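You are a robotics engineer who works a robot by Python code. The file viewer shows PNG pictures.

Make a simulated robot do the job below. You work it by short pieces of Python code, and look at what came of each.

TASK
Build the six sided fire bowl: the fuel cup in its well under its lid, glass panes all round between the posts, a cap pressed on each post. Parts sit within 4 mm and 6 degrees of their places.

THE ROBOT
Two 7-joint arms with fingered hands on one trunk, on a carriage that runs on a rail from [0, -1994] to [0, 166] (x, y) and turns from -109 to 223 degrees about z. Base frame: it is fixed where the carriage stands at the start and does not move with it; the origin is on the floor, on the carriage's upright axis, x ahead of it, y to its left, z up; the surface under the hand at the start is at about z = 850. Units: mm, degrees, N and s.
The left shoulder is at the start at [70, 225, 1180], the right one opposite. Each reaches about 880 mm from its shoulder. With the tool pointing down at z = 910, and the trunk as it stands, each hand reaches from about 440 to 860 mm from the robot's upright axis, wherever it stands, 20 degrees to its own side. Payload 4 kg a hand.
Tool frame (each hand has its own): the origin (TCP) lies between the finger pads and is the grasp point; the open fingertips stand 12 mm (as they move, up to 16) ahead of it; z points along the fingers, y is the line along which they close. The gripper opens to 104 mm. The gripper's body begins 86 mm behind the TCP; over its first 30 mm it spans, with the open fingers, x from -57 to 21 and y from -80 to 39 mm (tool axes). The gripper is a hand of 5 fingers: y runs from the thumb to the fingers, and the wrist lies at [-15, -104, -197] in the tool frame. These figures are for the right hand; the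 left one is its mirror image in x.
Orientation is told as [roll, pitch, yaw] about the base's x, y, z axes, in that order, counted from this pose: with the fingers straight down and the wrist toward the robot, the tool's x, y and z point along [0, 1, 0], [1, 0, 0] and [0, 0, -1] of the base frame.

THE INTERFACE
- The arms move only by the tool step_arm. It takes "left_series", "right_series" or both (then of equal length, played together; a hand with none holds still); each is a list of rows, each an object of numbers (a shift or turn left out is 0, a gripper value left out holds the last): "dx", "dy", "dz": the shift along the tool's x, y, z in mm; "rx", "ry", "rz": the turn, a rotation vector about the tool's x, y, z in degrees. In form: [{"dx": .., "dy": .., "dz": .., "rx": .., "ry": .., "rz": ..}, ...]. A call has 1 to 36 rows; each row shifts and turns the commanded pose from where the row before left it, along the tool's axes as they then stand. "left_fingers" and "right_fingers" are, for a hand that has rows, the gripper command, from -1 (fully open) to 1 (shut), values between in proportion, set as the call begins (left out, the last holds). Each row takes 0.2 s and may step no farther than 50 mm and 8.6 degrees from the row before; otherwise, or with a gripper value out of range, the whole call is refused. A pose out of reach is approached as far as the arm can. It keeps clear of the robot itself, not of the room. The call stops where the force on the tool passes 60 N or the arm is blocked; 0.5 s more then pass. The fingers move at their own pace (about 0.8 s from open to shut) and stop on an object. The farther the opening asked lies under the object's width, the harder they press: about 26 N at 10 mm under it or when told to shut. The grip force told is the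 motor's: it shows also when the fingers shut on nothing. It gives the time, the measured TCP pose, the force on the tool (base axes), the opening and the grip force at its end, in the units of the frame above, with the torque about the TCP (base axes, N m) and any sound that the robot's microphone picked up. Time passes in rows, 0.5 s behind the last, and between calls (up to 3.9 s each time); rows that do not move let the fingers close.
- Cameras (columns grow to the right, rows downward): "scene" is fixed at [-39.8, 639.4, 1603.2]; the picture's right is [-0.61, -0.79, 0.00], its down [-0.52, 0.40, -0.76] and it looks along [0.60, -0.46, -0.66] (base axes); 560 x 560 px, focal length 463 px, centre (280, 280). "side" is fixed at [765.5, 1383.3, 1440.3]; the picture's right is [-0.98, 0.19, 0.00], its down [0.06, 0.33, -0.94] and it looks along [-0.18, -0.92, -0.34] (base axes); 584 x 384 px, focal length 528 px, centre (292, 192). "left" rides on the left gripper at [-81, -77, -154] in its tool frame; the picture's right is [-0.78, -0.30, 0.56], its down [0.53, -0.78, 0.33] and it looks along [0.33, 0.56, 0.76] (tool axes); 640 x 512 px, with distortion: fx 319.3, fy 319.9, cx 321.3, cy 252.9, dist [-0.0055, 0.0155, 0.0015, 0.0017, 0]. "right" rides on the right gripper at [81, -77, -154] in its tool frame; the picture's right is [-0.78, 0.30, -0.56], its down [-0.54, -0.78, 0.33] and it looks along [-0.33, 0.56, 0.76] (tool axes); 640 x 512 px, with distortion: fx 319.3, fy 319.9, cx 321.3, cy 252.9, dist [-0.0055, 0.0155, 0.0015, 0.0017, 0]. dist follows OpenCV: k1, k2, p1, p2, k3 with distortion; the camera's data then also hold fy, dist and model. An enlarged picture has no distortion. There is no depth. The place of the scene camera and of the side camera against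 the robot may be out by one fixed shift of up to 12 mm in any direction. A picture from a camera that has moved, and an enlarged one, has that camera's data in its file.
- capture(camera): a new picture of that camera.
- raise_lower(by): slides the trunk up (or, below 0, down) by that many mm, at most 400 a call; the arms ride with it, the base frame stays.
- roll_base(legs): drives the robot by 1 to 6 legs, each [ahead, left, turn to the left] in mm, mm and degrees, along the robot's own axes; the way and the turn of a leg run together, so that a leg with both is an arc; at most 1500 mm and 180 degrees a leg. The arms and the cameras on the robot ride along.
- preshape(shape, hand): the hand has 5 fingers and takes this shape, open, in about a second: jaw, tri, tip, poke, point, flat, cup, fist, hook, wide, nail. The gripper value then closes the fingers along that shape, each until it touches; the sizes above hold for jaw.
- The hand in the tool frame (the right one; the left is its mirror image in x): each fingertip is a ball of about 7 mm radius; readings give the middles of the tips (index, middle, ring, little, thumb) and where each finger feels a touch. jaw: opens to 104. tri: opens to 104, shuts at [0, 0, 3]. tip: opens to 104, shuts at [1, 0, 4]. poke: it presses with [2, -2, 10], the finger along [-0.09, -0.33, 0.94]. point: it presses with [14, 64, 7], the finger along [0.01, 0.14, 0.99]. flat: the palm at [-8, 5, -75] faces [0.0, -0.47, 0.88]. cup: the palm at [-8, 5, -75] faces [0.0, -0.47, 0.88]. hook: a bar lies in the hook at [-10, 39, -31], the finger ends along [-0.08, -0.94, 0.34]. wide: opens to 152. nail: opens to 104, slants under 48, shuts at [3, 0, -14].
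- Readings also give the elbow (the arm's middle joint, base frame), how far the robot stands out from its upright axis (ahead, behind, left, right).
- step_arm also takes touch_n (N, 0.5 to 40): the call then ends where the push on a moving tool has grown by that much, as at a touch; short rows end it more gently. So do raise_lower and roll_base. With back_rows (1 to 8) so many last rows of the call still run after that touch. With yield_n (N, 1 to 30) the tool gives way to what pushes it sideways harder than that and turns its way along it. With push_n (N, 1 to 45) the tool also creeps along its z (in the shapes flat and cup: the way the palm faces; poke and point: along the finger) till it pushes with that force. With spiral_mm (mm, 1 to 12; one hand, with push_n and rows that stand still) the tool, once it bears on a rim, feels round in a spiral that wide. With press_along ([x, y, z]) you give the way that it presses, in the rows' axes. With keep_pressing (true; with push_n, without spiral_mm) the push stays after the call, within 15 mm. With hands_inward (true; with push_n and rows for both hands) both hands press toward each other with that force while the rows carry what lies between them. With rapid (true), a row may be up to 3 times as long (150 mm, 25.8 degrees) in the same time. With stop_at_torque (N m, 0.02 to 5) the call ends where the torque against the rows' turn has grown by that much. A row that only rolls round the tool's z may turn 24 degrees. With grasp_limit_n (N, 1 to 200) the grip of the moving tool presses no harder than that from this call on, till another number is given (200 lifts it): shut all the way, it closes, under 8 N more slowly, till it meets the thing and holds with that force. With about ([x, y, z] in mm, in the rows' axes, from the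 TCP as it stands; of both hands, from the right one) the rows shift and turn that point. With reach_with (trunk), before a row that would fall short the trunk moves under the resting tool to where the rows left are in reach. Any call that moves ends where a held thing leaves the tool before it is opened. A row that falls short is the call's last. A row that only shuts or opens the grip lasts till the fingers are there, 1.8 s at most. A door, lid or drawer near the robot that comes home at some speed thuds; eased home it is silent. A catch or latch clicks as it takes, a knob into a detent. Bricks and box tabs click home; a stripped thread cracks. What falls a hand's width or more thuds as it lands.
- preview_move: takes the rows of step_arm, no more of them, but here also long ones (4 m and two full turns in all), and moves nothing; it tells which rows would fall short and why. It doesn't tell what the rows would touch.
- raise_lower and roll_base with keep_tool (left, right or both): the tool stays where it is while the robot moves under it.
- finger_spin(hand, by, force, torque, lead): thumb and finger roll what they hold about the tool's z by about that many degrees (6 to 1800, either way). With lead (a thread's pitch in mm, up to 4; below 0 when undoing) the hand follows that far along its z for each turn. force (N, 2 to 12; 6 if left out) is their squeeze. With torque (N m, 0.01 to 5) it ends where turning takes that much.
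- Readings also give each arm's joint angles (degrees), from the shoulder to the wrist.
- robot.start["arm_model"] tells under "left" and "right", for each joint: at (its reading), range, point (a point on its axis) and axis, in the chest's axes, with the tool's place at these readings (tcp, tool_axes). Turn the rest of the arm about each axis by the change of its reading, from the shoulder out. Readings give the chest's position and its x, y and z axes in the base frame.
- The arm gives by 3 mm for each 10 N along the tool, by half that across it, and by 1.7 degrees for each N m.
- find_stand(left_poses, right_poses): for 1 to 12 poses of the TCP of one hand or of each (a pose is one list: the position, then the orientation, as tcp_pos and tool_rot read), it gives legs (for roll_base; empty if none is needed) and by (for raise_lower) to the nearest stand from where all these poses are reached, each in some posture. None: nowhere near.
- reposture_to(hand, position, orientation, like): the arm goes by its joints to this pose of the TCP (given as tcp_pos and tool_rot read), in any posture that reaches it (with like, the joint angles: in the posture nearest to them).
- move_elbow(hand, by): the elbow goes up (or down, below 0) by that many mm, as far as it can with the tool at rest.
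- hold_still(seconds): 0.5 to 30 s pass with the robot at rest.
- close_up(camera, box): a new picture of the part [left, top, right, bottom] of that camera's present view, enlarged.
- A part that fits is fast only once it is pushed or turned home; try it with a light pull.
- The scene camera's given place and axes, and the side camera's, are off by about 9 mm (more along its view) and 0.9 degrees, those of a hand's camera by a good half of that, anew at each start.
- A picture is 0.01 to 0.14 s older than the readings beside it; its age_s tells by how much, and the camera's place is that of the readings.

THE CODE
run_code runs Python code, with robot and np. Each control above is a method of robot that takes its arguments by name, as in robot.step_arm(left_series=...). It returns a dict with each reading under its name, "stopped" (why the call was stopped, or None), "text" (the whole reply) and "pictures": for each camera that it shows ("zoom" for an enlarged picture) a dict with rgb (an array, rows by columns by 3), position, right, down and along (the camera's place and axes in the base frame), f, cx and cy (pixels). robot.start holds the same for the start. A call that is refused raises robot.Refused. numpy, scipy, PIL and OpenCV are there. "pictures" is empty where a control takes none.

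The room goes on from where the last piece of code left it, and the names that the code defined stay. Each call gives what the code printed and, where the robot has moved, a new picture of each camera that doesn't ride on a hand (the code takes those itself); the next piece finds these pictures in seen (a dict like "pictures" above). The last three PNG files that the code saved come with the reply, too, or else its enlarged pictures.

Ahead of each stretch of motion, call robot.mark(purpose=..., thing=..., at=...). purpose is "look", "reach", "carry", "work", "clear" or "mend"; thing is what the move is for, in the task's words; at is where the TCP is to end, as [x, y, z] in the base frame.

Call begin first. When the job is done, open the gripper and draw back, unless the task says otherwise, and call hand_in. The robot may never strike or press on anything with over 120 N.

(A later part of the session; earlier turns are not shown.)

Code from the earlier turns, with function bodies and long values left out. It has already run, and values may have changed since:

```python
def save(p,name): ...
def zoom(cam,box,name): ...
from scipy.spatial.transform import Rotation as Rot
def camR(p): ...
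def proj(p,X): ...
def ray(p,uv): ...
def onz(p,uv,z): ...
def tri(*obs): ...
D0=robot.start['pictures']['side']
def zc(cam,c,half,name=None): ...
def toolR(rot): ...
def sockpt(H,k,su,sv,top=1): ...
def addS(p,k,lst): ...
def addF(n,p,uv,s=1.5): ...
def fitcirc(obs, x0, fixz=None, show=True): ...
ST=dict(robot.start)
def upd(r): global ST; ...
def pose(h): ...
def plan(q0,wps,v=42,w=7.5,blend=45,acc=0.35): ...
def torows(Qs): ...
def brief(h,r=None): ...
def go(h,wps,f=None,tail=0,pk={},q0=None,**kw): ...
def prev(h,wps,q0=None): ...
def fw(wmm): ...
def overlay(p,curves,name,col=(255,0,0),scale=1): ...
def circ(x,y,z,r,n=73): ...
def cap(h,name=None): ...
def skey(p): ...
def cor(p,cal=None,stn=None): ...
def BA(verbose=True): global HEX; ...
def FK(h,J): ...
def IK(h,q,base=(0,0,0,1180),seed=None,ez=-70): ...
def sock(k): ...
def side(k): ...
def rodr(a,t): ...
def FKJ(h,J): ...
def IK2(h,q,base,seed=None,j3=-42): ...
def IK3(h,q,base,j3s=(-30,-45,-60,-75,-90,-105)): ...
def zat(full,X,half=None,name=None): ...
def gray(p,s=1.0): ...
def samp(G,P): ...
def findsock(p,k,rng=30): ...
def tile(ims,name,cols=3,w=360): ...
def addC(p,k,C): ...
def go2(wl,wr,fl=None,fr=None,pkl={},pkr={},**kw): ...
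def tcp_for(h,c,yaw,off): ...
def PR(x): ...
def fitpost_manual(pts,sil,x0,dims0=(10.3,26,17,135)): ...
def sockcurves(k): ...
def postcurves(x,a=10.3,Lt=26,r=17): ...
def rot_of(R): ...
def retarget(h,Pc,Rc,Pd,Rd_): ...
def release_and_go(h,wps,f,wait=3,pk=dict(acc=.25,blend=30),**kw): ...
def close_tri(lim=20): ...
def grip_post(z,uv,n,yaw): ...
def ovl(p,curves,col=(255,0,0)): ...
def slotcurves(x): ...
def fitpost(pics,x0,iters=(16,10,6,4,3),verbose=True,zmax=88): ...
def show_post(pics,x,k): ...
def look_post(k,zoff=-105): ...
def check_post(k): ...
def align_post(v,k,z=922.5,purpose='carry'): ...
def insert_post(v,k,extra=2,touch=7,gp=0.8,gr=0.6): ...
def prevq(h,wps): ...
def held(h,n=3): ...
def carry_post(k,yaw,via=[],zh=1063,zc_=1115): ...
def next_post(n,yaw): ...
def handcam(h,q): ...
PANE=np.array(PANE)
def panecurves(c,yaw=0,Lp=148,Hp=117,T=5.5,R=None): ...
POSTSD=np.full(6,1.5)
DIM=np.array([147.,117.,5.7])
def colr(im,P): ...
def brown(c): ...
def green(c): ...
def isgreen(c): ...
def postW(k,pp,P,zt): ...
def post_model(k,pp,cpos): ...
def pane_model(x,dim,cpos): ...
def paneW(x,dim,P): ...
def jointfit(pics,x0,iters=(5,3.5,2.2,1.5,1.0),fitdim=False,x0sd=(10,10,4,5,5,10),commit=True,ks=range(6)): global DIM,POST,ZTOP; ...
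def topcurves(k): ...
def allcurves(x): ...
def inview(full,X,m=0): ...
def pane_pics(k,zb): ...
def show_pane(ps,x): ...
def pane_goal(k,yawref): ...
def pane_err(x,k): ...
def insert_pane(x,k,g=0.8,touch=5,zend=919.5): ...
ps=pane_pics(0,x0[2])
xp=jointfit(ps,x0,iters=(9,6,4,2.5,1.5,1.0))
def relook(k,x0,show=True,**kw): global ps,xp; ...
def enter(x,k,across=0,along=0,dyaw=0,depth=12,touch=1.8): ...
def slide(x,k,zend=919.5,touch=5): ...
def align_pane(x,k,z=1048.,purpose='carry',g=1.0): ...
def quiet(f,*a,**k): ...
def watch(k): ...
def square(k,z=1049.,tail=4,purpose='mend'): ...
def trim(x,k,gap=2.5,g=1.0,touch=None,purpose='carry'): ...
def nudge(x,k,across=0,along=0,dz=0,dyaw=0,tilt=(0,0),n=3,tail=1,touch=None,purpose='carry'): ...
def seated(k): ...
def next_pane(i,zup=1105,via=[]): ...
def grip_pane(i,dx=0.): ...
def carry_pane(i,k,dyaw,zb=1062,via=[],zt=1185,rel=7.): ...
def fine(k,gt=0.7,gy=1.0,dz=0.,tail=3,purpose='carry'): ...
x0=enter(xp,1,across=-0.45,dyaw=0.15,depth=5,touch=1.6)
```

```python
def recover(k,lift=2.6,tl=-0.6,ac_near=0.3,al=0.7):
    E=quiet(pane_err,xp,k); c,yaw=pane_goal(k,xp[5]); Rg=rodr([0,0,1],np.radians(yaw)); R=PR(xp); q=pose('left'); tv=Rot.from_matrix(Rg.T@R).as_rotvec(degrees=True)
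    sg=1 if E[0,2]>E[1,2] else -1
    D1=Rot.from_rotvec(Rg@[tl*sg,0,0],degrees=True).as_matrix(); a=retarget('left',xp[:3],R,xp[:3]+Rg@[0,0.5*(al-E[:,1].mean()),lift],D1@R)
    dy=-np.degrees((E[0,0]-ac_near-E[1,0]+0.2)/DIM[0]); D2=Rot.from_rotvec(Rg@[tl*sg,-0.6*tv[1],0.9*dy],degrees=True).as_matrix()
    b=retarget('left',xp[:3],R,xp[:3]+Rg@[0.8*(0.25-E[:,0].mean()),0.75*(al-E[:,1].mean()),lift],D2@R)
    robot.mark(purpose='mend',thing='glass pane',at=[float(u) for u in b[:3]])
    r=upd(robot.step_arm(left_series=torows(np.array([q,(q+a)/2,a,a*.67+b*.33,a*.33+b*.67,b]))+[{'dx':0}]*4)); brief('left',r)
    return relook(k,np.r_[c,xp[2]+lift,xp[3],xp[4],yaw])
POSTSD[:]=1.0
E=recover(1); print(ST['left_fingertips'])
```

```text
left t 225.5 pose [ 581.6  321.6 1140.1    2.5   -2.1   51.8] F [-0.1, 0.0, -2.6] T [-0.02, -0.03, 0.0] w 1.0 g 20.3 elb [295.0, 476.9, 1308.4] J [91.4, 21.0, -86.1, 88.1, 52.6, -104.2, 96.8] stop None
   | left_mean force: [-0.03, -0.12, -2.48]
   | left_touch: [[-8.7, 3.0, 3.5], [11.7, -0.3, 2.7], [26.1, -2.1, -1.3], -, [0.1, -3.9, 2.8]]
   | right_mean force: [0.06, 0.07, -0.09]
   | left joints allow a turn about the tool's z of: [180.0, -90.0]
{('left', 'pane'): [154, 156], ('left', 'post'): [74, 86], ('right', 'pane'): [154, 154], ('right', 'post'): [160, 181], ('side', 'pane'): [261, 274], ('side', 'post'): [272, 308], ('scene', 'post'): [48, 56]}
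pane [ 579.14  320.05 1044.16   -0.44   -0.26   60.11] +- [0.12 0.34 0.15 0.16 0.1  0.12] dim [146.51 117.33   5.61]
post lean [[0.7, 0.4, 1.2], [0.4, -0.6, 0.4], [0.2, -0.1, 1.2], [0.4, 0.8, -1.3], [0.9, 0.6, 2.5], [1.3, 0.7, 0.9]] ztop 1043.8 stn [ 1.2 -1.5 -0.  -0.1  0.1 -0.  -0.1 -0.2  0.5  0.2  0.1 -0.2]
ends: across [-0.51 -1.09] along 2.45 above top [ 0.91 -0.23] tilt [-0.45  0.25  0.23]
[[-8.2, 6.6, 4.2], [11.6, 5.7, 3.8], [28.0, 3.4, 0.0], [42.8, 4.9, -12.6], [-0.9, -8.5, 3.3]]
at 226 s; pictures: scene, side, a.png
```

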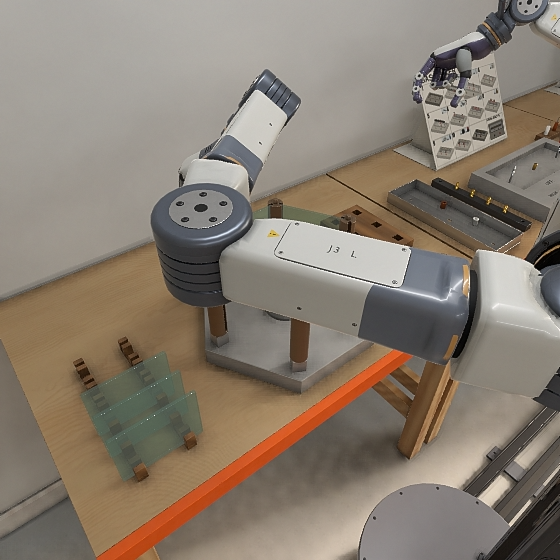

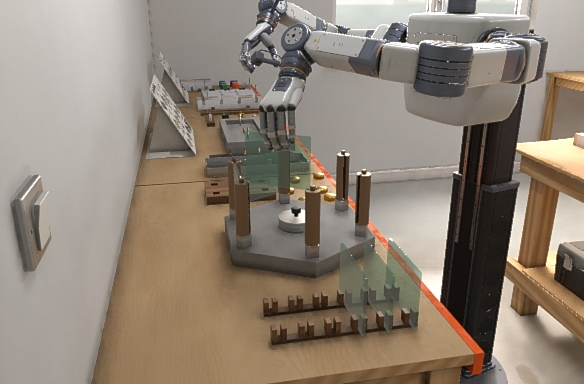

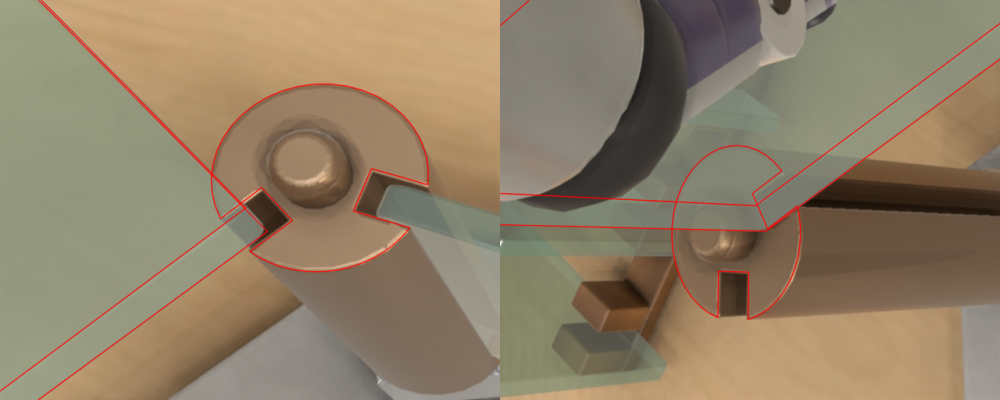

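```python
POSTSD[:]=0.6
x0=nudge(xp,1,across=0.7,along=-1.1,n=2,tail=3,purpose='mend'); E=relook(1,x0)
```

```text
left t 226.6 pose [ 583.6  320.6 1138.9    2.5   -2.1   51.8] F [0.6, 0.4, -2.3] T [0.0, -0.01, 0.03] w 0.9 g 20.3 elb [297.9, 478.1, 1308.9] J [91.4, 20.9, -86.1, 87.8, 52.6, -104.1, 96.6] stop None
   | left_mean force: [-0.18, 0.29, -2.37]
   | left_touch: [[-8.0, 2.2, 4.1], [11.0, 0.1, 3.6], [27.6, -1.8, 0.6], -, [-0.6, -4.2, 3.3]]
   | right_mean force: [0.41, 0.06, 0.51]
   | left joints allow a turn about the tool's z of: [180.0, -90.0]
{('left', 'pane'): [157, 159], ('left', 'post'): [71, 80], ('right', 'pane'): [155, 155], ('right', 'post'): [190, 210], ('side', 'pane'): [259, 270], ('side', 'post'): [272, 307], ('scene', 'post'): [49, 54]}
pane [ 580.45  319.54 1044.02   -0.38   -0.34   60.01] +- [0.11 0.3  0.14 0.16 0.1  0.12] dim [146.52 117.33   5.61]
post lean [[0.7, 0.3, 1.2], [0.4, -0.6, 0.4], [0.1, -0.3, 1.1], [0.4, 0.8, -1.3], [0.9, 0.6, 2.4], [1.3, 0.7, 1.0]] ztop 1043.8 stn [ 0.1 -0.1  0.9  0.   0.1  0.1  0.1 -0.2  0.4  0.2  0.2 -0.2]
ends: across [-0.43 -0.58] along 1.06 above top [ 0.84 -0.4 ] tilt [-0.49  0.16  0.06]
at 227 s; pictures: scene, side, a.png
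```

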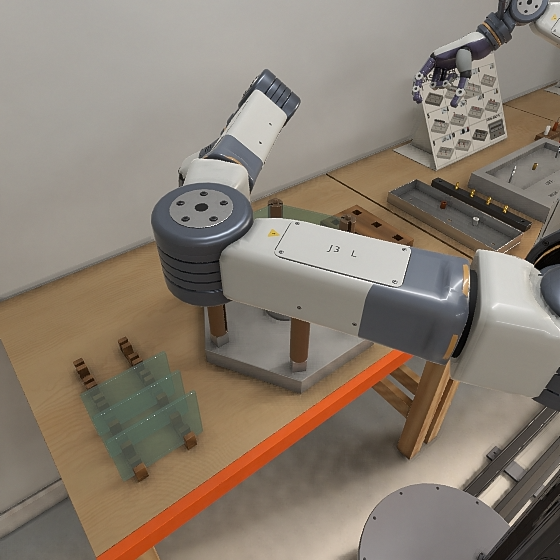

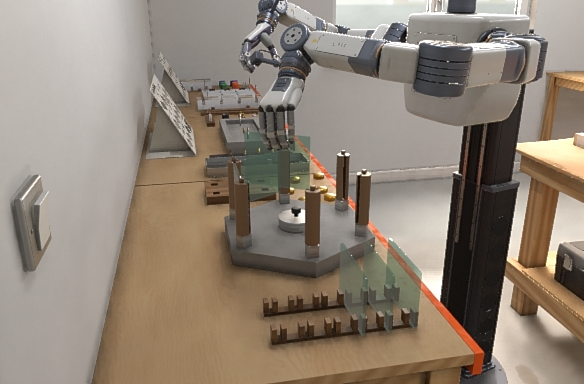

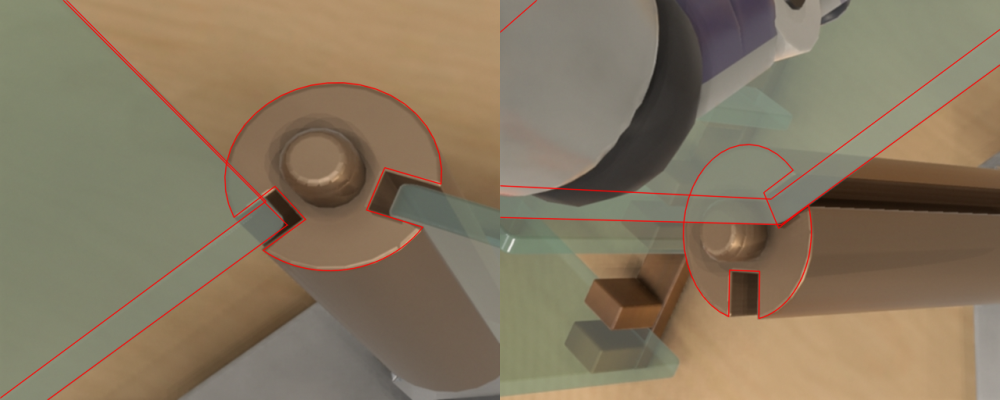

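```python
x0=enter(xp,1,across=0.4,depth=7,touch=1.8); E=relook(1,x0)
```

```text
left t 228.5 pose [ 583.   322.3 1131.2    2.4   -2.1   51.9] F [-0.4, 0.3, -3.5] T [0.02, 0.01, 0.04] w 0.1 g 20.1 elb [296.5, 478.5, 1303.9] J [90.7, 20.9, -86.3, 87.7, 52.0, -103.6, 96.8] stop None
   | left_touch: [[-6.7, 1.1, 3.7], [11.1, -0.5, 3.3], [26.8, -1.7, 0.0], -, [0.8, -6.1, 3.0]]
   | left joints allow a turn about the tool's z of: [180.0, -90.0]
{('left', 'pane'): [129, 133], ('left', 'post'): [67, 76], ('right', 'pane'): [159, 162], ('right', 'post'): [187, 207], ('side', 'pane'): [251, 256], ('side', 'post'): [266, 299], ('scene', 'post'): [44, 46]}
pane [ 581.74  319.24 1036.84   -1.11   -1.41   59.06] +- [0.12 0.3  0.14 0.16 0.11 0.12] dim [146.51 117.33   5.61]
post lean [[0.7, 0.2, 1.2], [0.3, -0.9, 0.4], [0.3, -0.1, 1.8], [0.5, 0.9, -1.4], [0.9, 0.7, 2.3], [1.3, 0.6, 1.1]] ztop 1043.8 stn [-0.4 -0.9  0.8 -0.1  0.2  0.1 -0.  -0.4  0.4  0.2  0.2 -0.2]
ends: across [-0.95  0.81] along -0.08 above top [-4.66 -9.2 ] tilt [-1.78  0.24 -0.69]
at 229 s; pictures: scene, side, a.png
```

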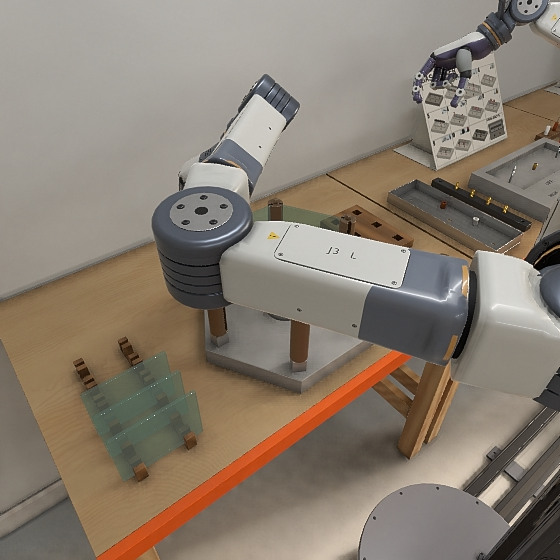

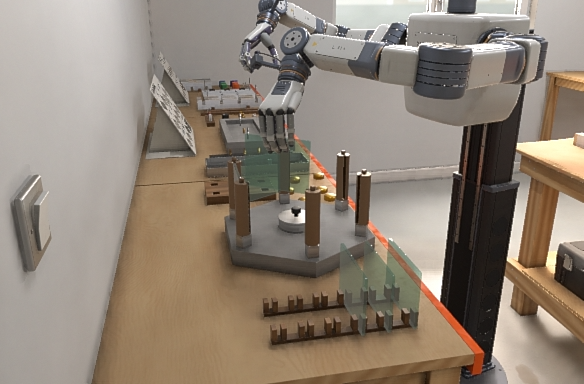

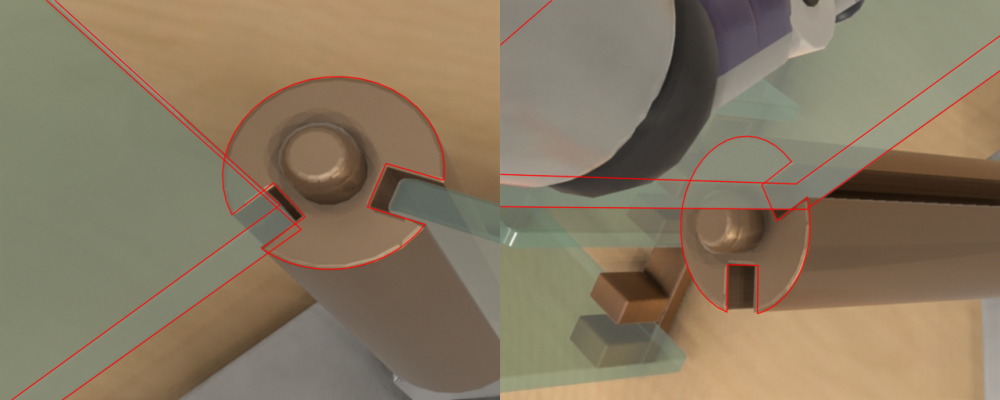

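```python
x0=slide(xp,1); print(x0); seated(1)
q=pose('left'); pre=[[q[0],q[1],1105,0,0,q[5]],[479,556,1085,0,0,0],[479,556,951,0,0,0],[479,556,1185,0,0,0]]
for k,y in((4,60),(4,-120),(2,-60),(3,0)):
    print(k,y); prevq('left',pre+([[520,250,1185,0,0,y/2]] if k==4 else [])+[[*side(k),1185,0,0,y],[*side(k),1018,0,0,y]])
```

```text
left t 234.4 pose [ 584.6  320.2 1019.3    3.6   -2.    52.4] F [2.1, -0.9, -1.4] T [-0.01, 0.04, -0.02] w 1.1 g 20.3 elb [295.4, 466.9, 1247.0] J [81.2, 19.4, -91.7, 84.7, 44.9, -96.8, 101.5] stop stopped in row 25 (left hand): the force on the tool changed by as much as was asked; the commanded pose now lies on the row's line, as far along as the tool got
   | left_touch: [[-4.3, 1.5, 3.0], [11.1, 0.2, 3.5], [26.3, -1.4, 0.2], -, [2.5, -4.3, 2.8]]
   | left joints allow a turn about the tool's z of: [170.0, -80.0]
   | stopped in row 25 (left hand): the force on the tool changed by as much as was asked; the commanded pose now lies on the row's line, as far along as the tool got
[581.77 320.28 924.94   0.     0.    59.98]
4 60
['every row is in reach']
4 -120
['every row is in reach']
2 -60
['every row is in reach']
3 0
['every row is in reach']
at 234 s; pictures: scene, side, a.png
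```

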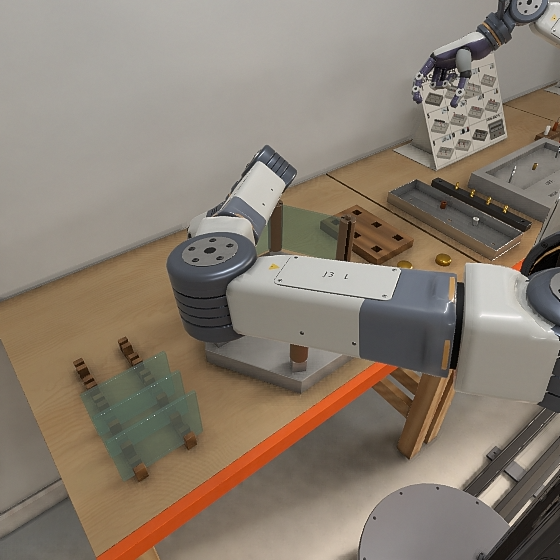

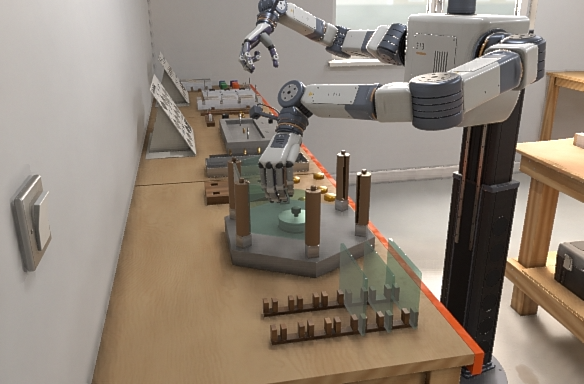

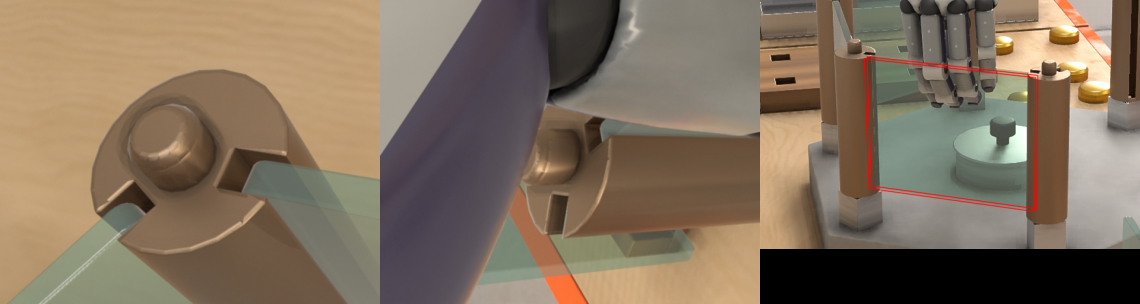

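```python
q=pose('left'); g=PANE[3][:2]+[0.,0.3]
robot.mark(purpose='reach',thing='glass pane',at=[float(g[0]),float(g[1]),952])
release_and_go('left',[[q[0],q[1],1105,q[3]*.5,q[4],q[5],24],[*g,1065,0,0,0,42]],fw(33),wait=2)
upd(robot.preshape(shape='tri',hand='left')); print(ST['left_fingertips'])
Lx=cap('left'); z=zc('left',(420,350),140); d=zat(D0,[g[0],556,960],60); cs=sum([panecurves([*PANE[i][:2],857.5],Lp=146.5) for i in (3,4)],[])
tile([ovl(z,cs),ovl(d,cs)],'a.png',cols=2,w=560)
```

```text
left t 239.0 pose [ 477.   555.9 1065.8    0.1   -0.3    0.1] F [0.3, -0.1, -0.5] T [-0.01, -0.03, -0.05] w 32.4 g 0.1 elb [57.7, 629.4, 1280.6] J [80.7, 70.0, -84.5, 99.2, 75.3, -51.4, 18.4] stop None
   | left joints allow a turn about the tool's z of: [160.0, -170.0]
[[-9.3, 57.9, 3.0], [9.2, 57.8, 3.6], [25.5, -7.2, -52.6], [35.7, -9.2, -58.1], [-1.0, -58.4, 1.7]]
at 240 s; pictures: scene, side, a.png
```

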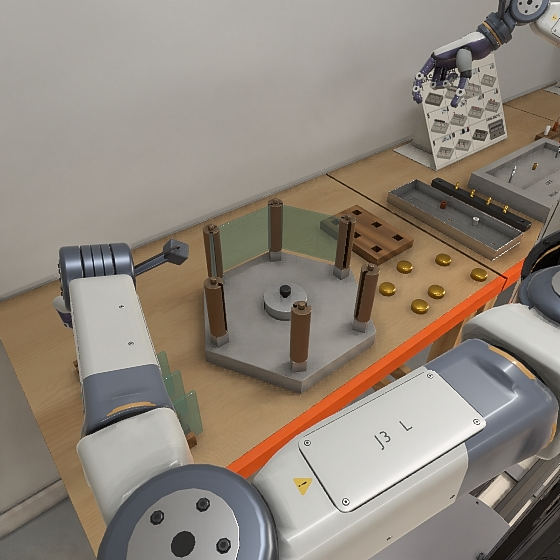

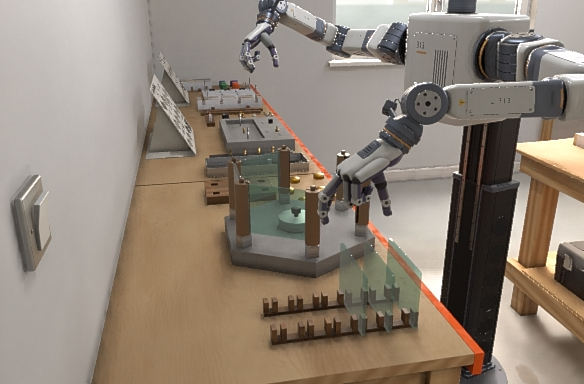

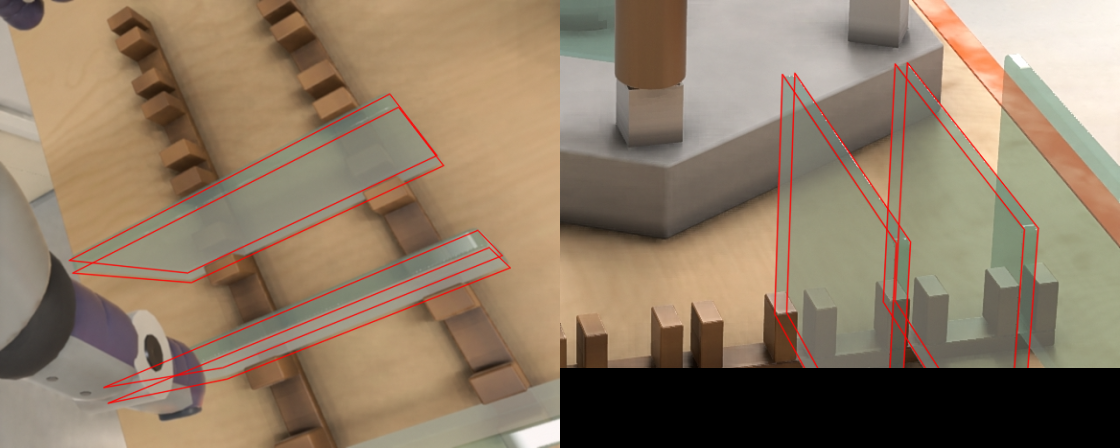

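```python
r=go('left',[[479.6,556.8,1030,0,0,0,14],[479.6,556.8,951,0,0,0,16]],f=fw(28),pk=dict(acc=.2))
z=zc('left',(400,290),130); d=zat(D0,[g[0],556,960],60); tile([ovl(z,cs),ovl(d,cs)],'a.png',cols=2,w=500)
grip_pane(3,479.5-pose('left')[0] if abs(479.5-pose('left')[0])>1.5 else 0); print(ST['left_fingertips'])
```

```text
left t 244.8 pose [479.6 557.1 950.9  -0.1   0.2   0.2] F [-0.1, -0.1, 0.6] T [-0.05, -0.01, 0.04] w 26.1 g 0.1 elb [75.9, 621.5, 1246.2] J [70.4, 65.7, -90.0, 92.8, 67.5, -37.4, 21.7] stop None
   | left joints allow a turn about the tool's z of: [130.0, -180.0]
left t 247.6 pose [479.9 557.2 950.6  -0.1   0.1   0.2] F [0.8, 0.2, 0.2] T [-0.05, -0.02, 0.02] w 0.1 g 19.6 elb [75.9, 621.5, 1246.2] J [70.4, 65.7, -90.0, 92.7, 67.4, -37.3, 21.7] stop None
   | left_mean force: [0.17, 0.11, 0.17]
   | left_touch: [[-8.5, 2.9, 3.5], [6.2, 2.9, 3.7], -, -, [-0.8, -3.3, 2.9]]
   | right_mean force: [0.05, 0.14, 0.0]
   | left joints allow a turn about the tool's z of: [130.0, -180.0]
[[-8.5, 7.1, 3.9], [6.1, 7.2, 4.5], [25.3, -4.6, -64.9], [36.7, -4.9, -69.6], [-1.5, -8.1, 2.3]]
at 248 s; pictures: scene, side, a.png
```

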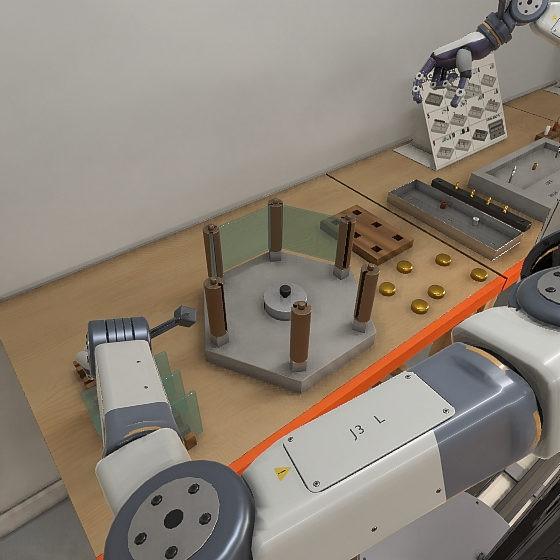

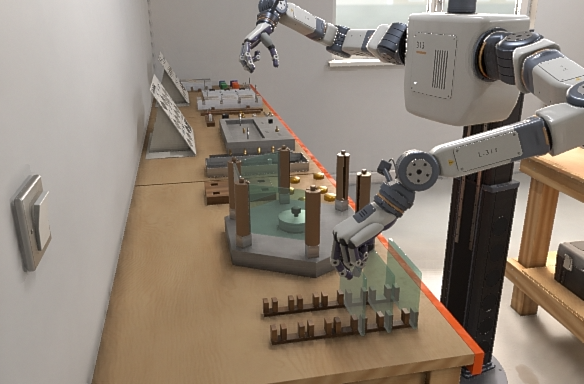

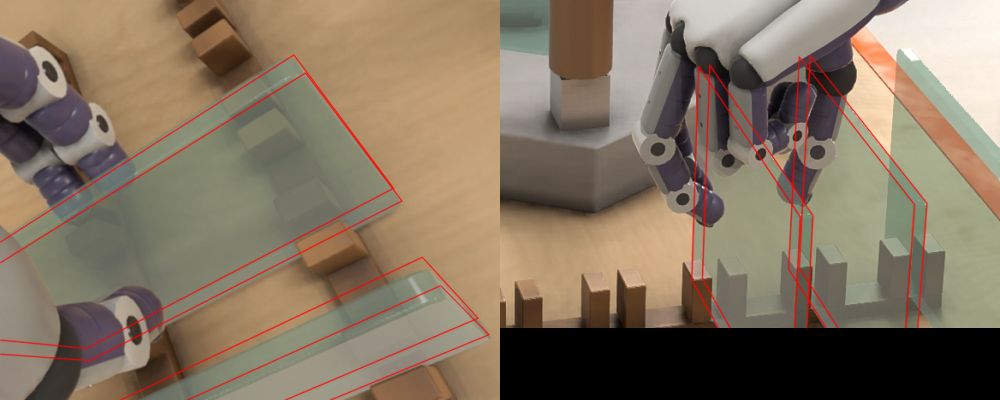

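```python
def carry_pane(i,k,dyaw,zb=1062,via=[],zt=1180):
    q=pose('left'); off=np.array([-0.5,PANE[i][1]-q[1]+0.6,857.5-q[2]]); o2=rodr([0,0,1],np.radians(dyaw))@off; t=side(k)+0.4-o2[:2]-[0.8,-0.6]; y=dyaw
    wps=[[q[0],q[1],990,0,0,0,10],[q[0],q[1],zt,0,0,0,30]]+via+[[*t,zt,0,0,y,36],[*t,zb-off[2],0,0,y,9]]
    if not prevq('left',wps+[[*t,922-off[2],0,0,y]]): return None
    robot.mark(purpose='carry',thing='glass pane',at=[float(t[0]),float(t[1]),float(923-off[2])])
    rows=torows(plan(q,wps,acc=.18,blend=50))+[{'dx':0}]*3; assert len(rows)<=36,len(rows)
    r=upd(robot.step_arm(left_series=rows)); brief('left',r)
    return np.r_[side(k),zb,0,0,dyaw]
x0=carry_pane(3,4,60,via=[[500,260,1180,0,0,32,36]])
if x0 is not None: E=relook(4,x0,iters=(9,6,4,2.5,1.5,1.0)); show_pane(ps,xp); print(ST['left_fingertips'])
```

```text
['every row is in reach']
left t 253.9 pose [ 438.1   76.6 1154.2    0.2    0.2   59.9] F [-0.4, 0.0, -2.2] T [-0.01, 0.02, 0.04] w 0.1 g 20.2 elb [330.9, 304.5, 1410.6] J [110.3, -8.7, -97.3, 95.2, 88.5, -108.9, 144.0] stop None
   | left_mean force: [0.32, -0.01, -2.72]
   | left_touch: [[-9.2, 2.8, 4.0], [6.3, 2.5, 4.6], -, -, [-2.5, -2.8, 3.4]]
   | right_mean force: [0.07, 0.0, 0.38]
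   | left joints allow a turn about the tool's z of: [290.0, -40.0]
{('left', 'pane'): [132, 137], ('left', 'post'): [142, 155], ('right', 'pane'): [99, 99], ('right', 'post'): [164, 199], ('side', 'pane'): [242, 246], ('side', 'post'): [233, 266], ('scene', 'pane'): [89, 93], ('scene', 'post'): [201, 231]}
pane [ 436.18   71.95 1062.73   -1.11    1.8    62.34] +- [0.12 0.15 0.11 0.12 0.1  0.09] dim [146.51 117.33   5.61]
post lean [[0.9, 0.4, 1.2], [0.4, -0.1, 0.6], [0.4, 0.5, 1.8], [0.4, 0.7, -1.2], [0.8, 0.4, 2.0], [1.0, 0.7, 1.1]] ztop 1043.7 stn [ 0.5 -0.7  1.  -0.2  0.2  0.1 -0.8 -0.8  0.8  0.1  0.1 -0.3]
ends: across [ 0.95 -4.76] along 2.18 above top [17.67 20.44] tilt [1.05 1.84 2.25]
[[-8.5, 7.1, 3.9], [6.1, 7.2, 4.5], [24.9, -4.3, -65.8], [36.7, -4.9, -69.6], [-2.1, -8.2, 2.5]]
at 254 s; pictures: scene, side, a.png, b.png
```

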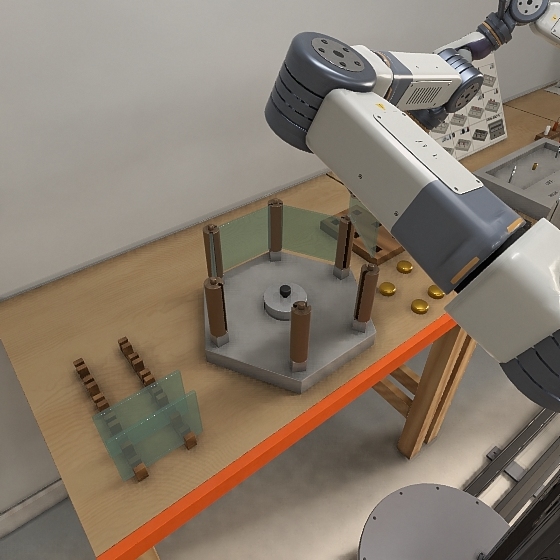

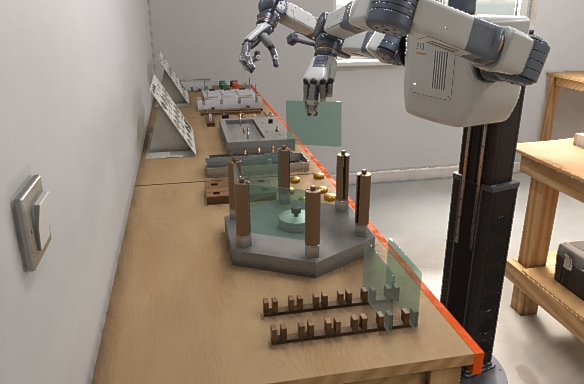

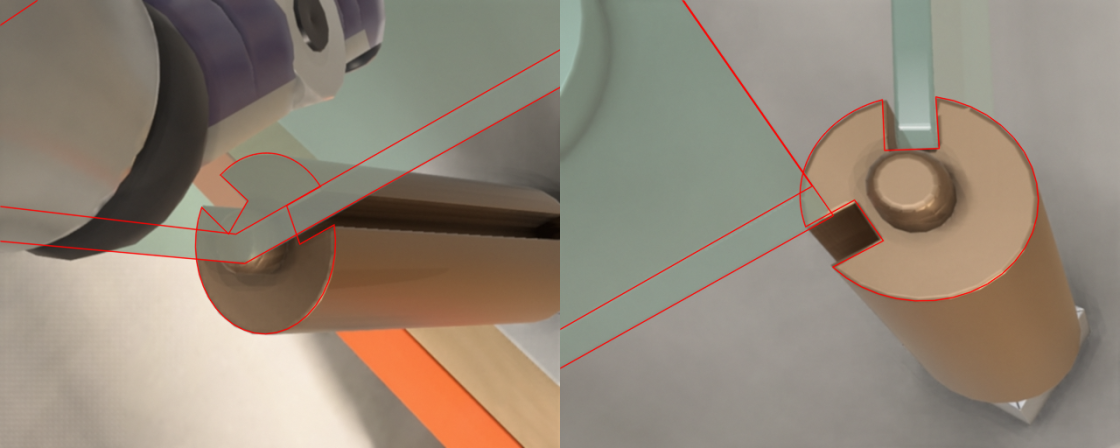

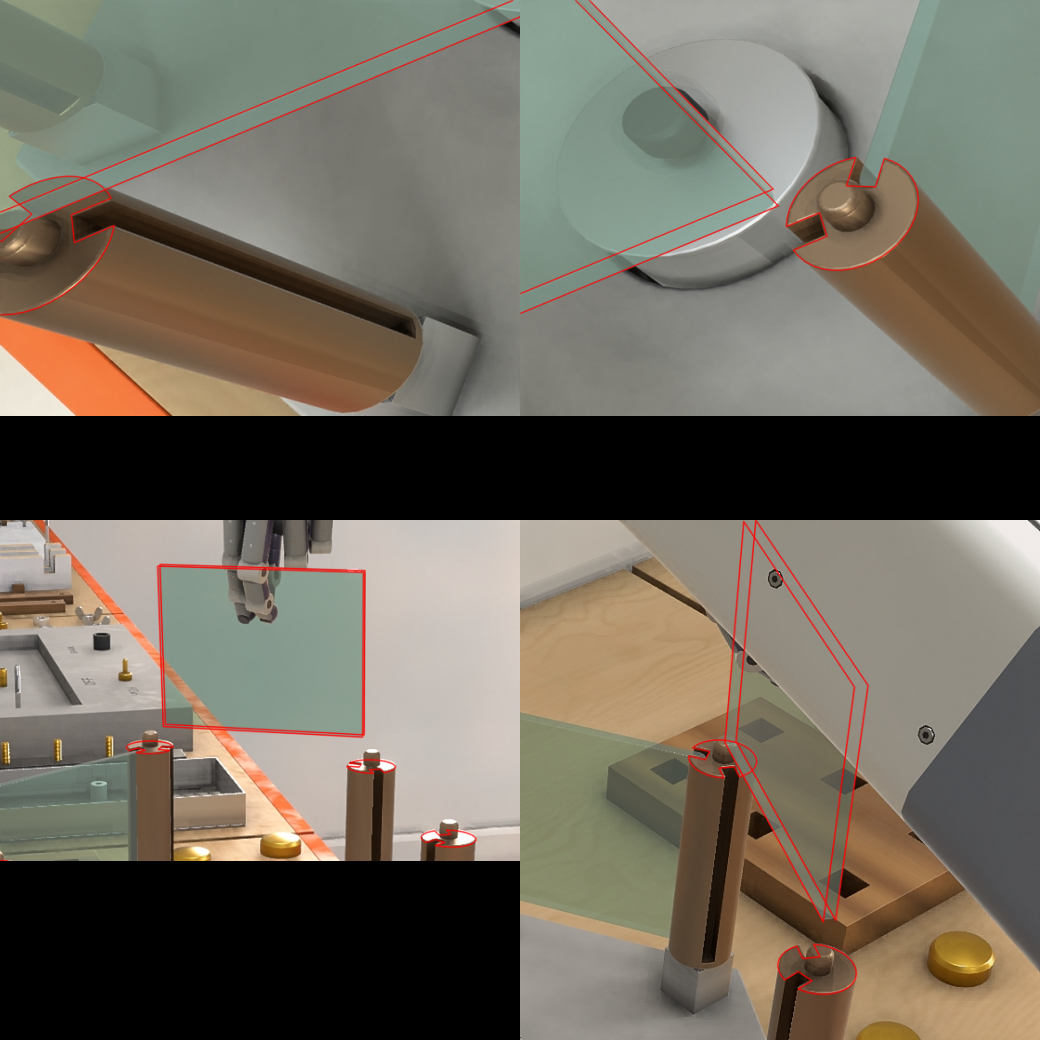

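```python
def align_pane(x,k,z=1047.5,purpose='carry',g=0.9):
    c,yaw=pane_goal(k,x[5]); R=PR(x); Rg=rodr([0,0,1],np.radians(yaw)); Rd_=Rot.from_rotvec(g*Rot.from_matrix(Rg@R.T).as_rotvec()).as_matrix()@R; c=c+(Rg@[0.1,0.5,0])[:2]
    a=retarget('left',x[:3],R,np.r_[x[:2]+g*(c-x[:2]),z],Rd_); print('to',a); q=pose('left')
    robot.mark(purpose=purpose,thing='glass pane',at=[float(a[0]),float(a[1]),float(a[2]-z+923)])
    m=a.copy(); m[2]=a[2]+max(0,x[2]-z)*0.8
    go('left',[[*m,4],[*a,3]],tail=3,pk=dict(blend=2,w=3,acc=.25)); return np.r_[c,z,0,0,yaw]
x0=align_pane(xp,4); E=relook(4,x0)
```

```text
to [ 437.82   75.85 1139.06   -0.71   -1.47   57.88]
left t 256.2 pose [ 437.4   72.4 1139.8   -0.9   -1.6   57.8] F [0.1, 0.9, -2.1] T [-0.03, 0.04, 0.0] w 0.1 g 19.7 elb [332.8, 300.3, 1404.2] J [109.5, -9.8, -98.9, 96.9, 85.9, -107.8, 145.2] stop None
   | left_mean force: [0.12, -0.18, -2.56]
   | left_touch: [[-10.6, 3.2, 4.4], [6.8, 2.1, 4.1], -, -, [-2.0, -3.4, 3.1]]
   | right_mean force: [-0.12, 0.06, 0.12]
   | left joints allow a turn about the tool's z of: [300.0, -40.0]
{('left', 'pane'): [129, 131], ('left', 'post'): [139, 146], ('right', 'pane'): [123, 126], ('right', 'post'): [157, 181], ('side', 'pane'): [254, 259], ('side', 'post'): [243, 276], ('scene', 'pane'): [85, 96], ('scene', 'post'): [205, 233]}
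pane [ 438.63   69.58 1047.07   -0.27   -0.36   60.77] +- [0.11 0.15 0.11 0.12 0.1  0.08] dim [146.51 117.33   5.61]
post lean [[1.0, 0.6, 1.2], [0.4, 0.2, 0.9], [0.5, 0.8, 2.0], [0.4, 0.6, -1.1], [0.8, 0.3, 1.9], [1.0, 0.7, 1.3]] ztop 1043.6 stn [ 0.3  0.2  1.2 -0.1  0.2  0.1 -0.6 -0.7  0.8  0.2  0.1 -0.3]
ends: across [-1.87 -3.56] along -1.08 above top [4.05 2.91] tilt [-0.45  0.06  0.66]
at 256 s; pictures: scene, side, a.png
```

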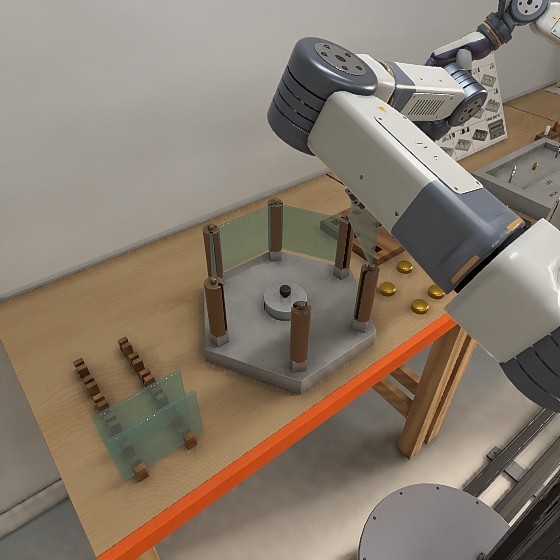

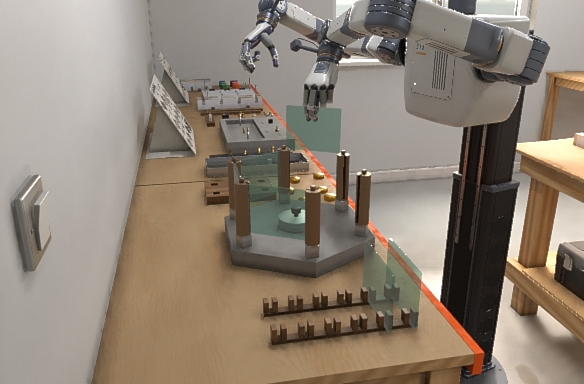

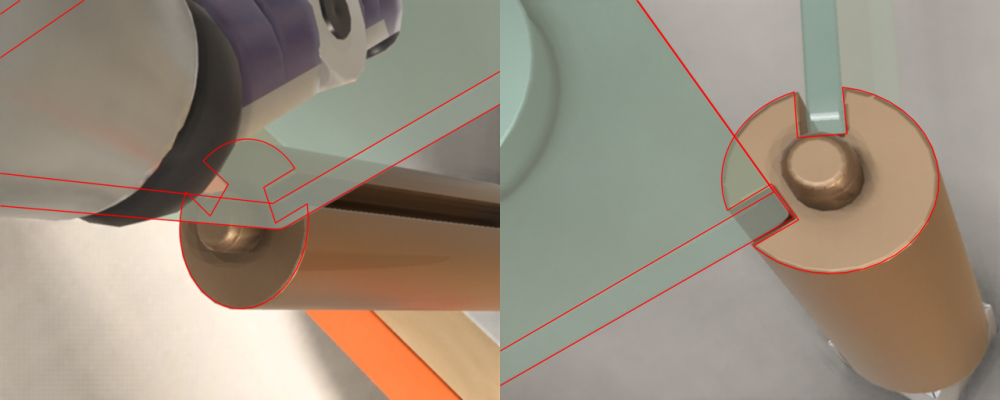

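```python
def fine(k,gt=0.7,gy=1.0,dz=0.,tail=3,purpose='carry'):
    E=quiet(pane_err,xp,k); ac=0.1-E[:,0].mean(); al=0.5-E[:,1].mean(); dy=-np.degrees((E[0,0]-E[1,0])/DIM[0]); print('fix',round(ac,2),round(al,2),round(dy,2))
    x0=nudge(xp,k,across=gt*ac,along=gt*al,dyaw=gy*dy,dz=dz,n=max(2,int(abs(dy)/0.9)+1),tail=tail,purpose=purpose); x0[5]+=dy; return relook(k,x0)
E=fine(4,gt=0.7,dz=-0.5)
```

```text
fix 2.82 1.58 -0.66
left t 257.3 pose [ 438.4   75.4 1140.1   -0.8   -1.6   57.4] F [0.9, 0.0, -3.0] T [0.0, 0.0, 0.02] w 0.1 g 20.2 elb [330.7, 305.1, 1402.4] J [109.5, -9.3, -99.1, 97.2, 85.4, -107.5, 144.6] stop None
   | left_mean force: [0.25, 0.12, -2.63]
   | left_touch: [[-10.0, 4.2, 4.3], [4.6, 2.5, 3.8], -, -, [-1.6, -3.2, 3.3]]
   | right_mean force: [0.2, 0.14, 0.44]
   | left joints allow a turn about the tool's z of: [290.0, -40.0]
{('left', 'pane'): [135, 138], ('left', 'post'): [139, 147], ('right', 'pane'): [134, 136], ('right', 'post'): [154, 179], ('side', 'pane'): [256, 263], ('side', 'post'): [246, 276], ('scene', 'pane'): [105, 108], ('scene', 'post'): [208, 233]}
pane [ 441.09   71.33 1046.4    -0.83   -0.63   61.37] +- [0.11 0.14 0.11 0.11 0.09 0.08] dim [146.51 117.33   5.61]
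post lean [[1.0, 0.7, 1.2], [0.4, 0.3, 1.0], [0.4, 1.0, 2.0], [0.4, 0.6, -0.9], [0.8, 0.4, 1.9], [1.1, 0.7, 1.8]] ztop 1043.6 stn [ 0.7  0.3  0.6 -0.2  0.2  0.1 -0.7 -0.6  0.8  0.2  0.1 -0.3]
ends: across [ 1.6 -1.6] along -2.36 above top [4.02 1.6 ] tilt [-0.95  0.41  1.25]
at 257 s; pictures: scene, side, a.png
```

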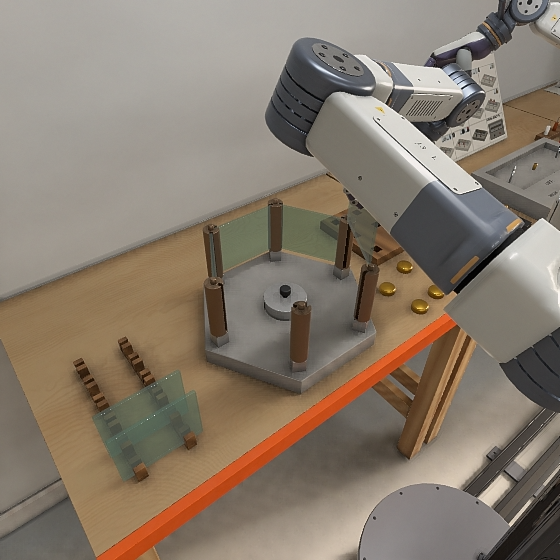

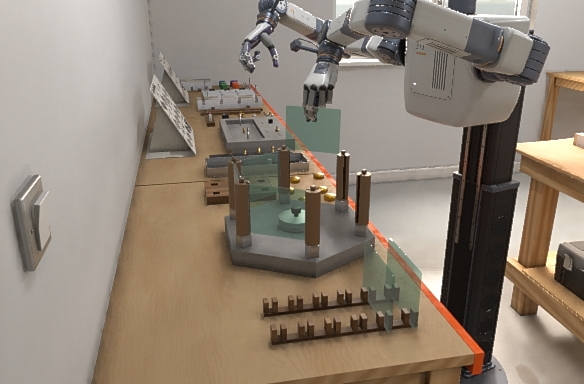

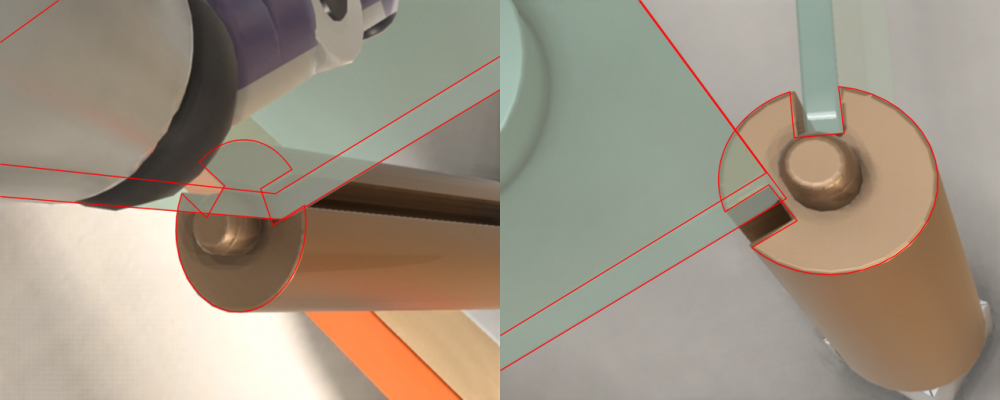

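```python
r=upd(robot.hold_still(seconds=0.7)); watch(4)
cv=allcurves(xp); tile([ovl(p,cv) for p in ps[3:5]],'a.png',cols=2,w=500)
```

```text
t 258.0 g 20.0 pane [ 440.92   71.25 1046.34   -0.88   -0.59   61.45] across [ 1.51 -1.85] along -2.2 tips [[-9.5, 7.7], [6.1, 7.2], [24.9, -4.3], [36.7, -4.9], [-3.5, -8.4]] [True, True, False, False, True]
at 258 s; pictures: scene, side, a.png
```

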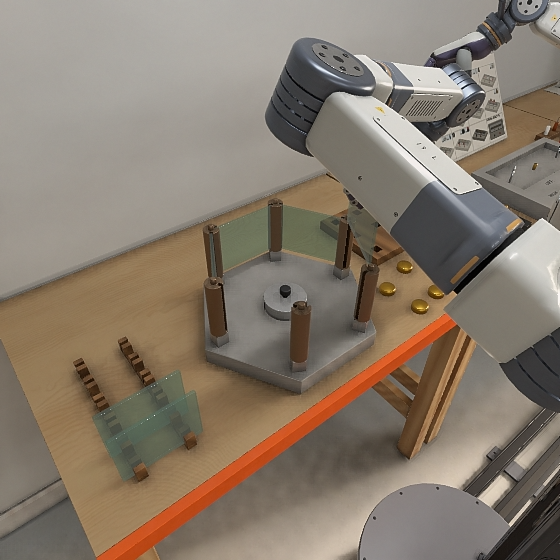

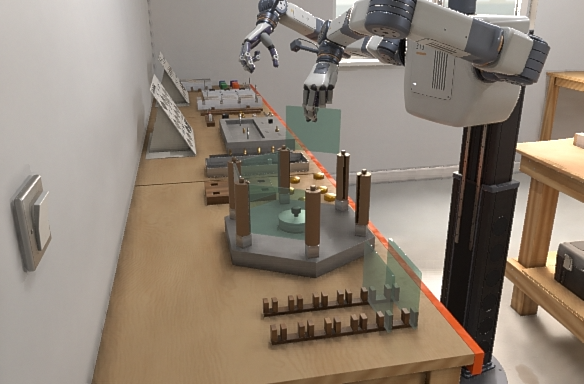

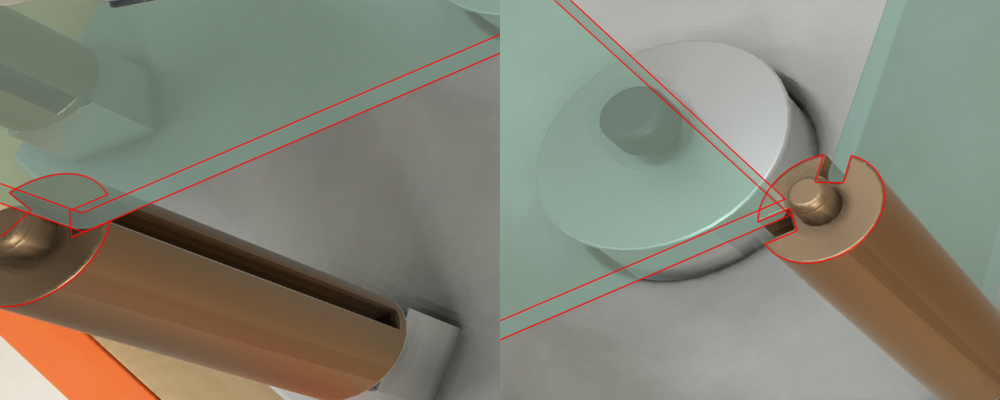

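```python
x0=nudge(xp,4,across=0.2,along=2.2,dyaw=-1.3,tilt=(0.5,0),dz=0.2,n=3,tail=3); E=relook(4,x0); print(ST['left_fingertips'])
```

```text
left t 259.7 pose [ 439.2   76.  1139.6   -0.3   -1.5   55.9] F [-0.1, -0.3, -2.5] T [-0.01, -0.03, -0.04] w 0.1 g 20.4 elb [333.7, 307.6, 1404.7] J [109.5, -9.0, -99.1, 97.6, 85.1, -107.2, 143.0] stop None
   | left_mean force: [-0.02, 0.1, -2.2]
   | left_touch: [[-10.0, 5.0, 4.7], [7.6, 2.0, 3.7], -, -, [-3.2, -1.8, 3.6]]
   | right_mean force: [0.02, 0.0, 0.13]
   | left joints allow a turn about the tool's z of: [290.0, -40.0]
{('left', 'pane'): [169, 171], ('left', 'post'): [131, 142], ('right', 'pane'): [120, 123], ('right', 'post'): [144, 170], ('side', 'pane'): [260, 264], ('side', 'post'): [248, 277], ('scene', 'pane'): [103, 113], ('scene', 'post'): [207, 231]}
pane [ 441.49   69.81 1046.53   -2.07   -0.3    63.8 ] +- [0.11 0.14 0.11 0.11 0.09 0.08] dim [146.51 117.33   5.61]
post lean [[1.1, 0.7, 1.2], [0.5, 0.3, 1.3], [0.4, 1.1, 1.5], [0.4, 0.6, -0.7], [0.8, 0.4, 1.8], [1.1, 0.5, 1.9]] ztop 1043.6 stn [-0.3  0.4  0.5 -0.1  0.2  0.  -0.8 -0.7  0.6  0.2  0.1 -0.3]
ends: across [ 3.7  -5.85] along -3.39 above top [4.49 1.46] tilt [-1.24  1.69  3.72]
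[[-10.5, 7.7, 4.6], [9.3, 6.9, 5.2], [24.9, -4.3, -65.8], [36.7, -4.9, -69.6], [-4.2, -7.7, 3.7]]
at 260 s; pictures: scene, side, a.png
```

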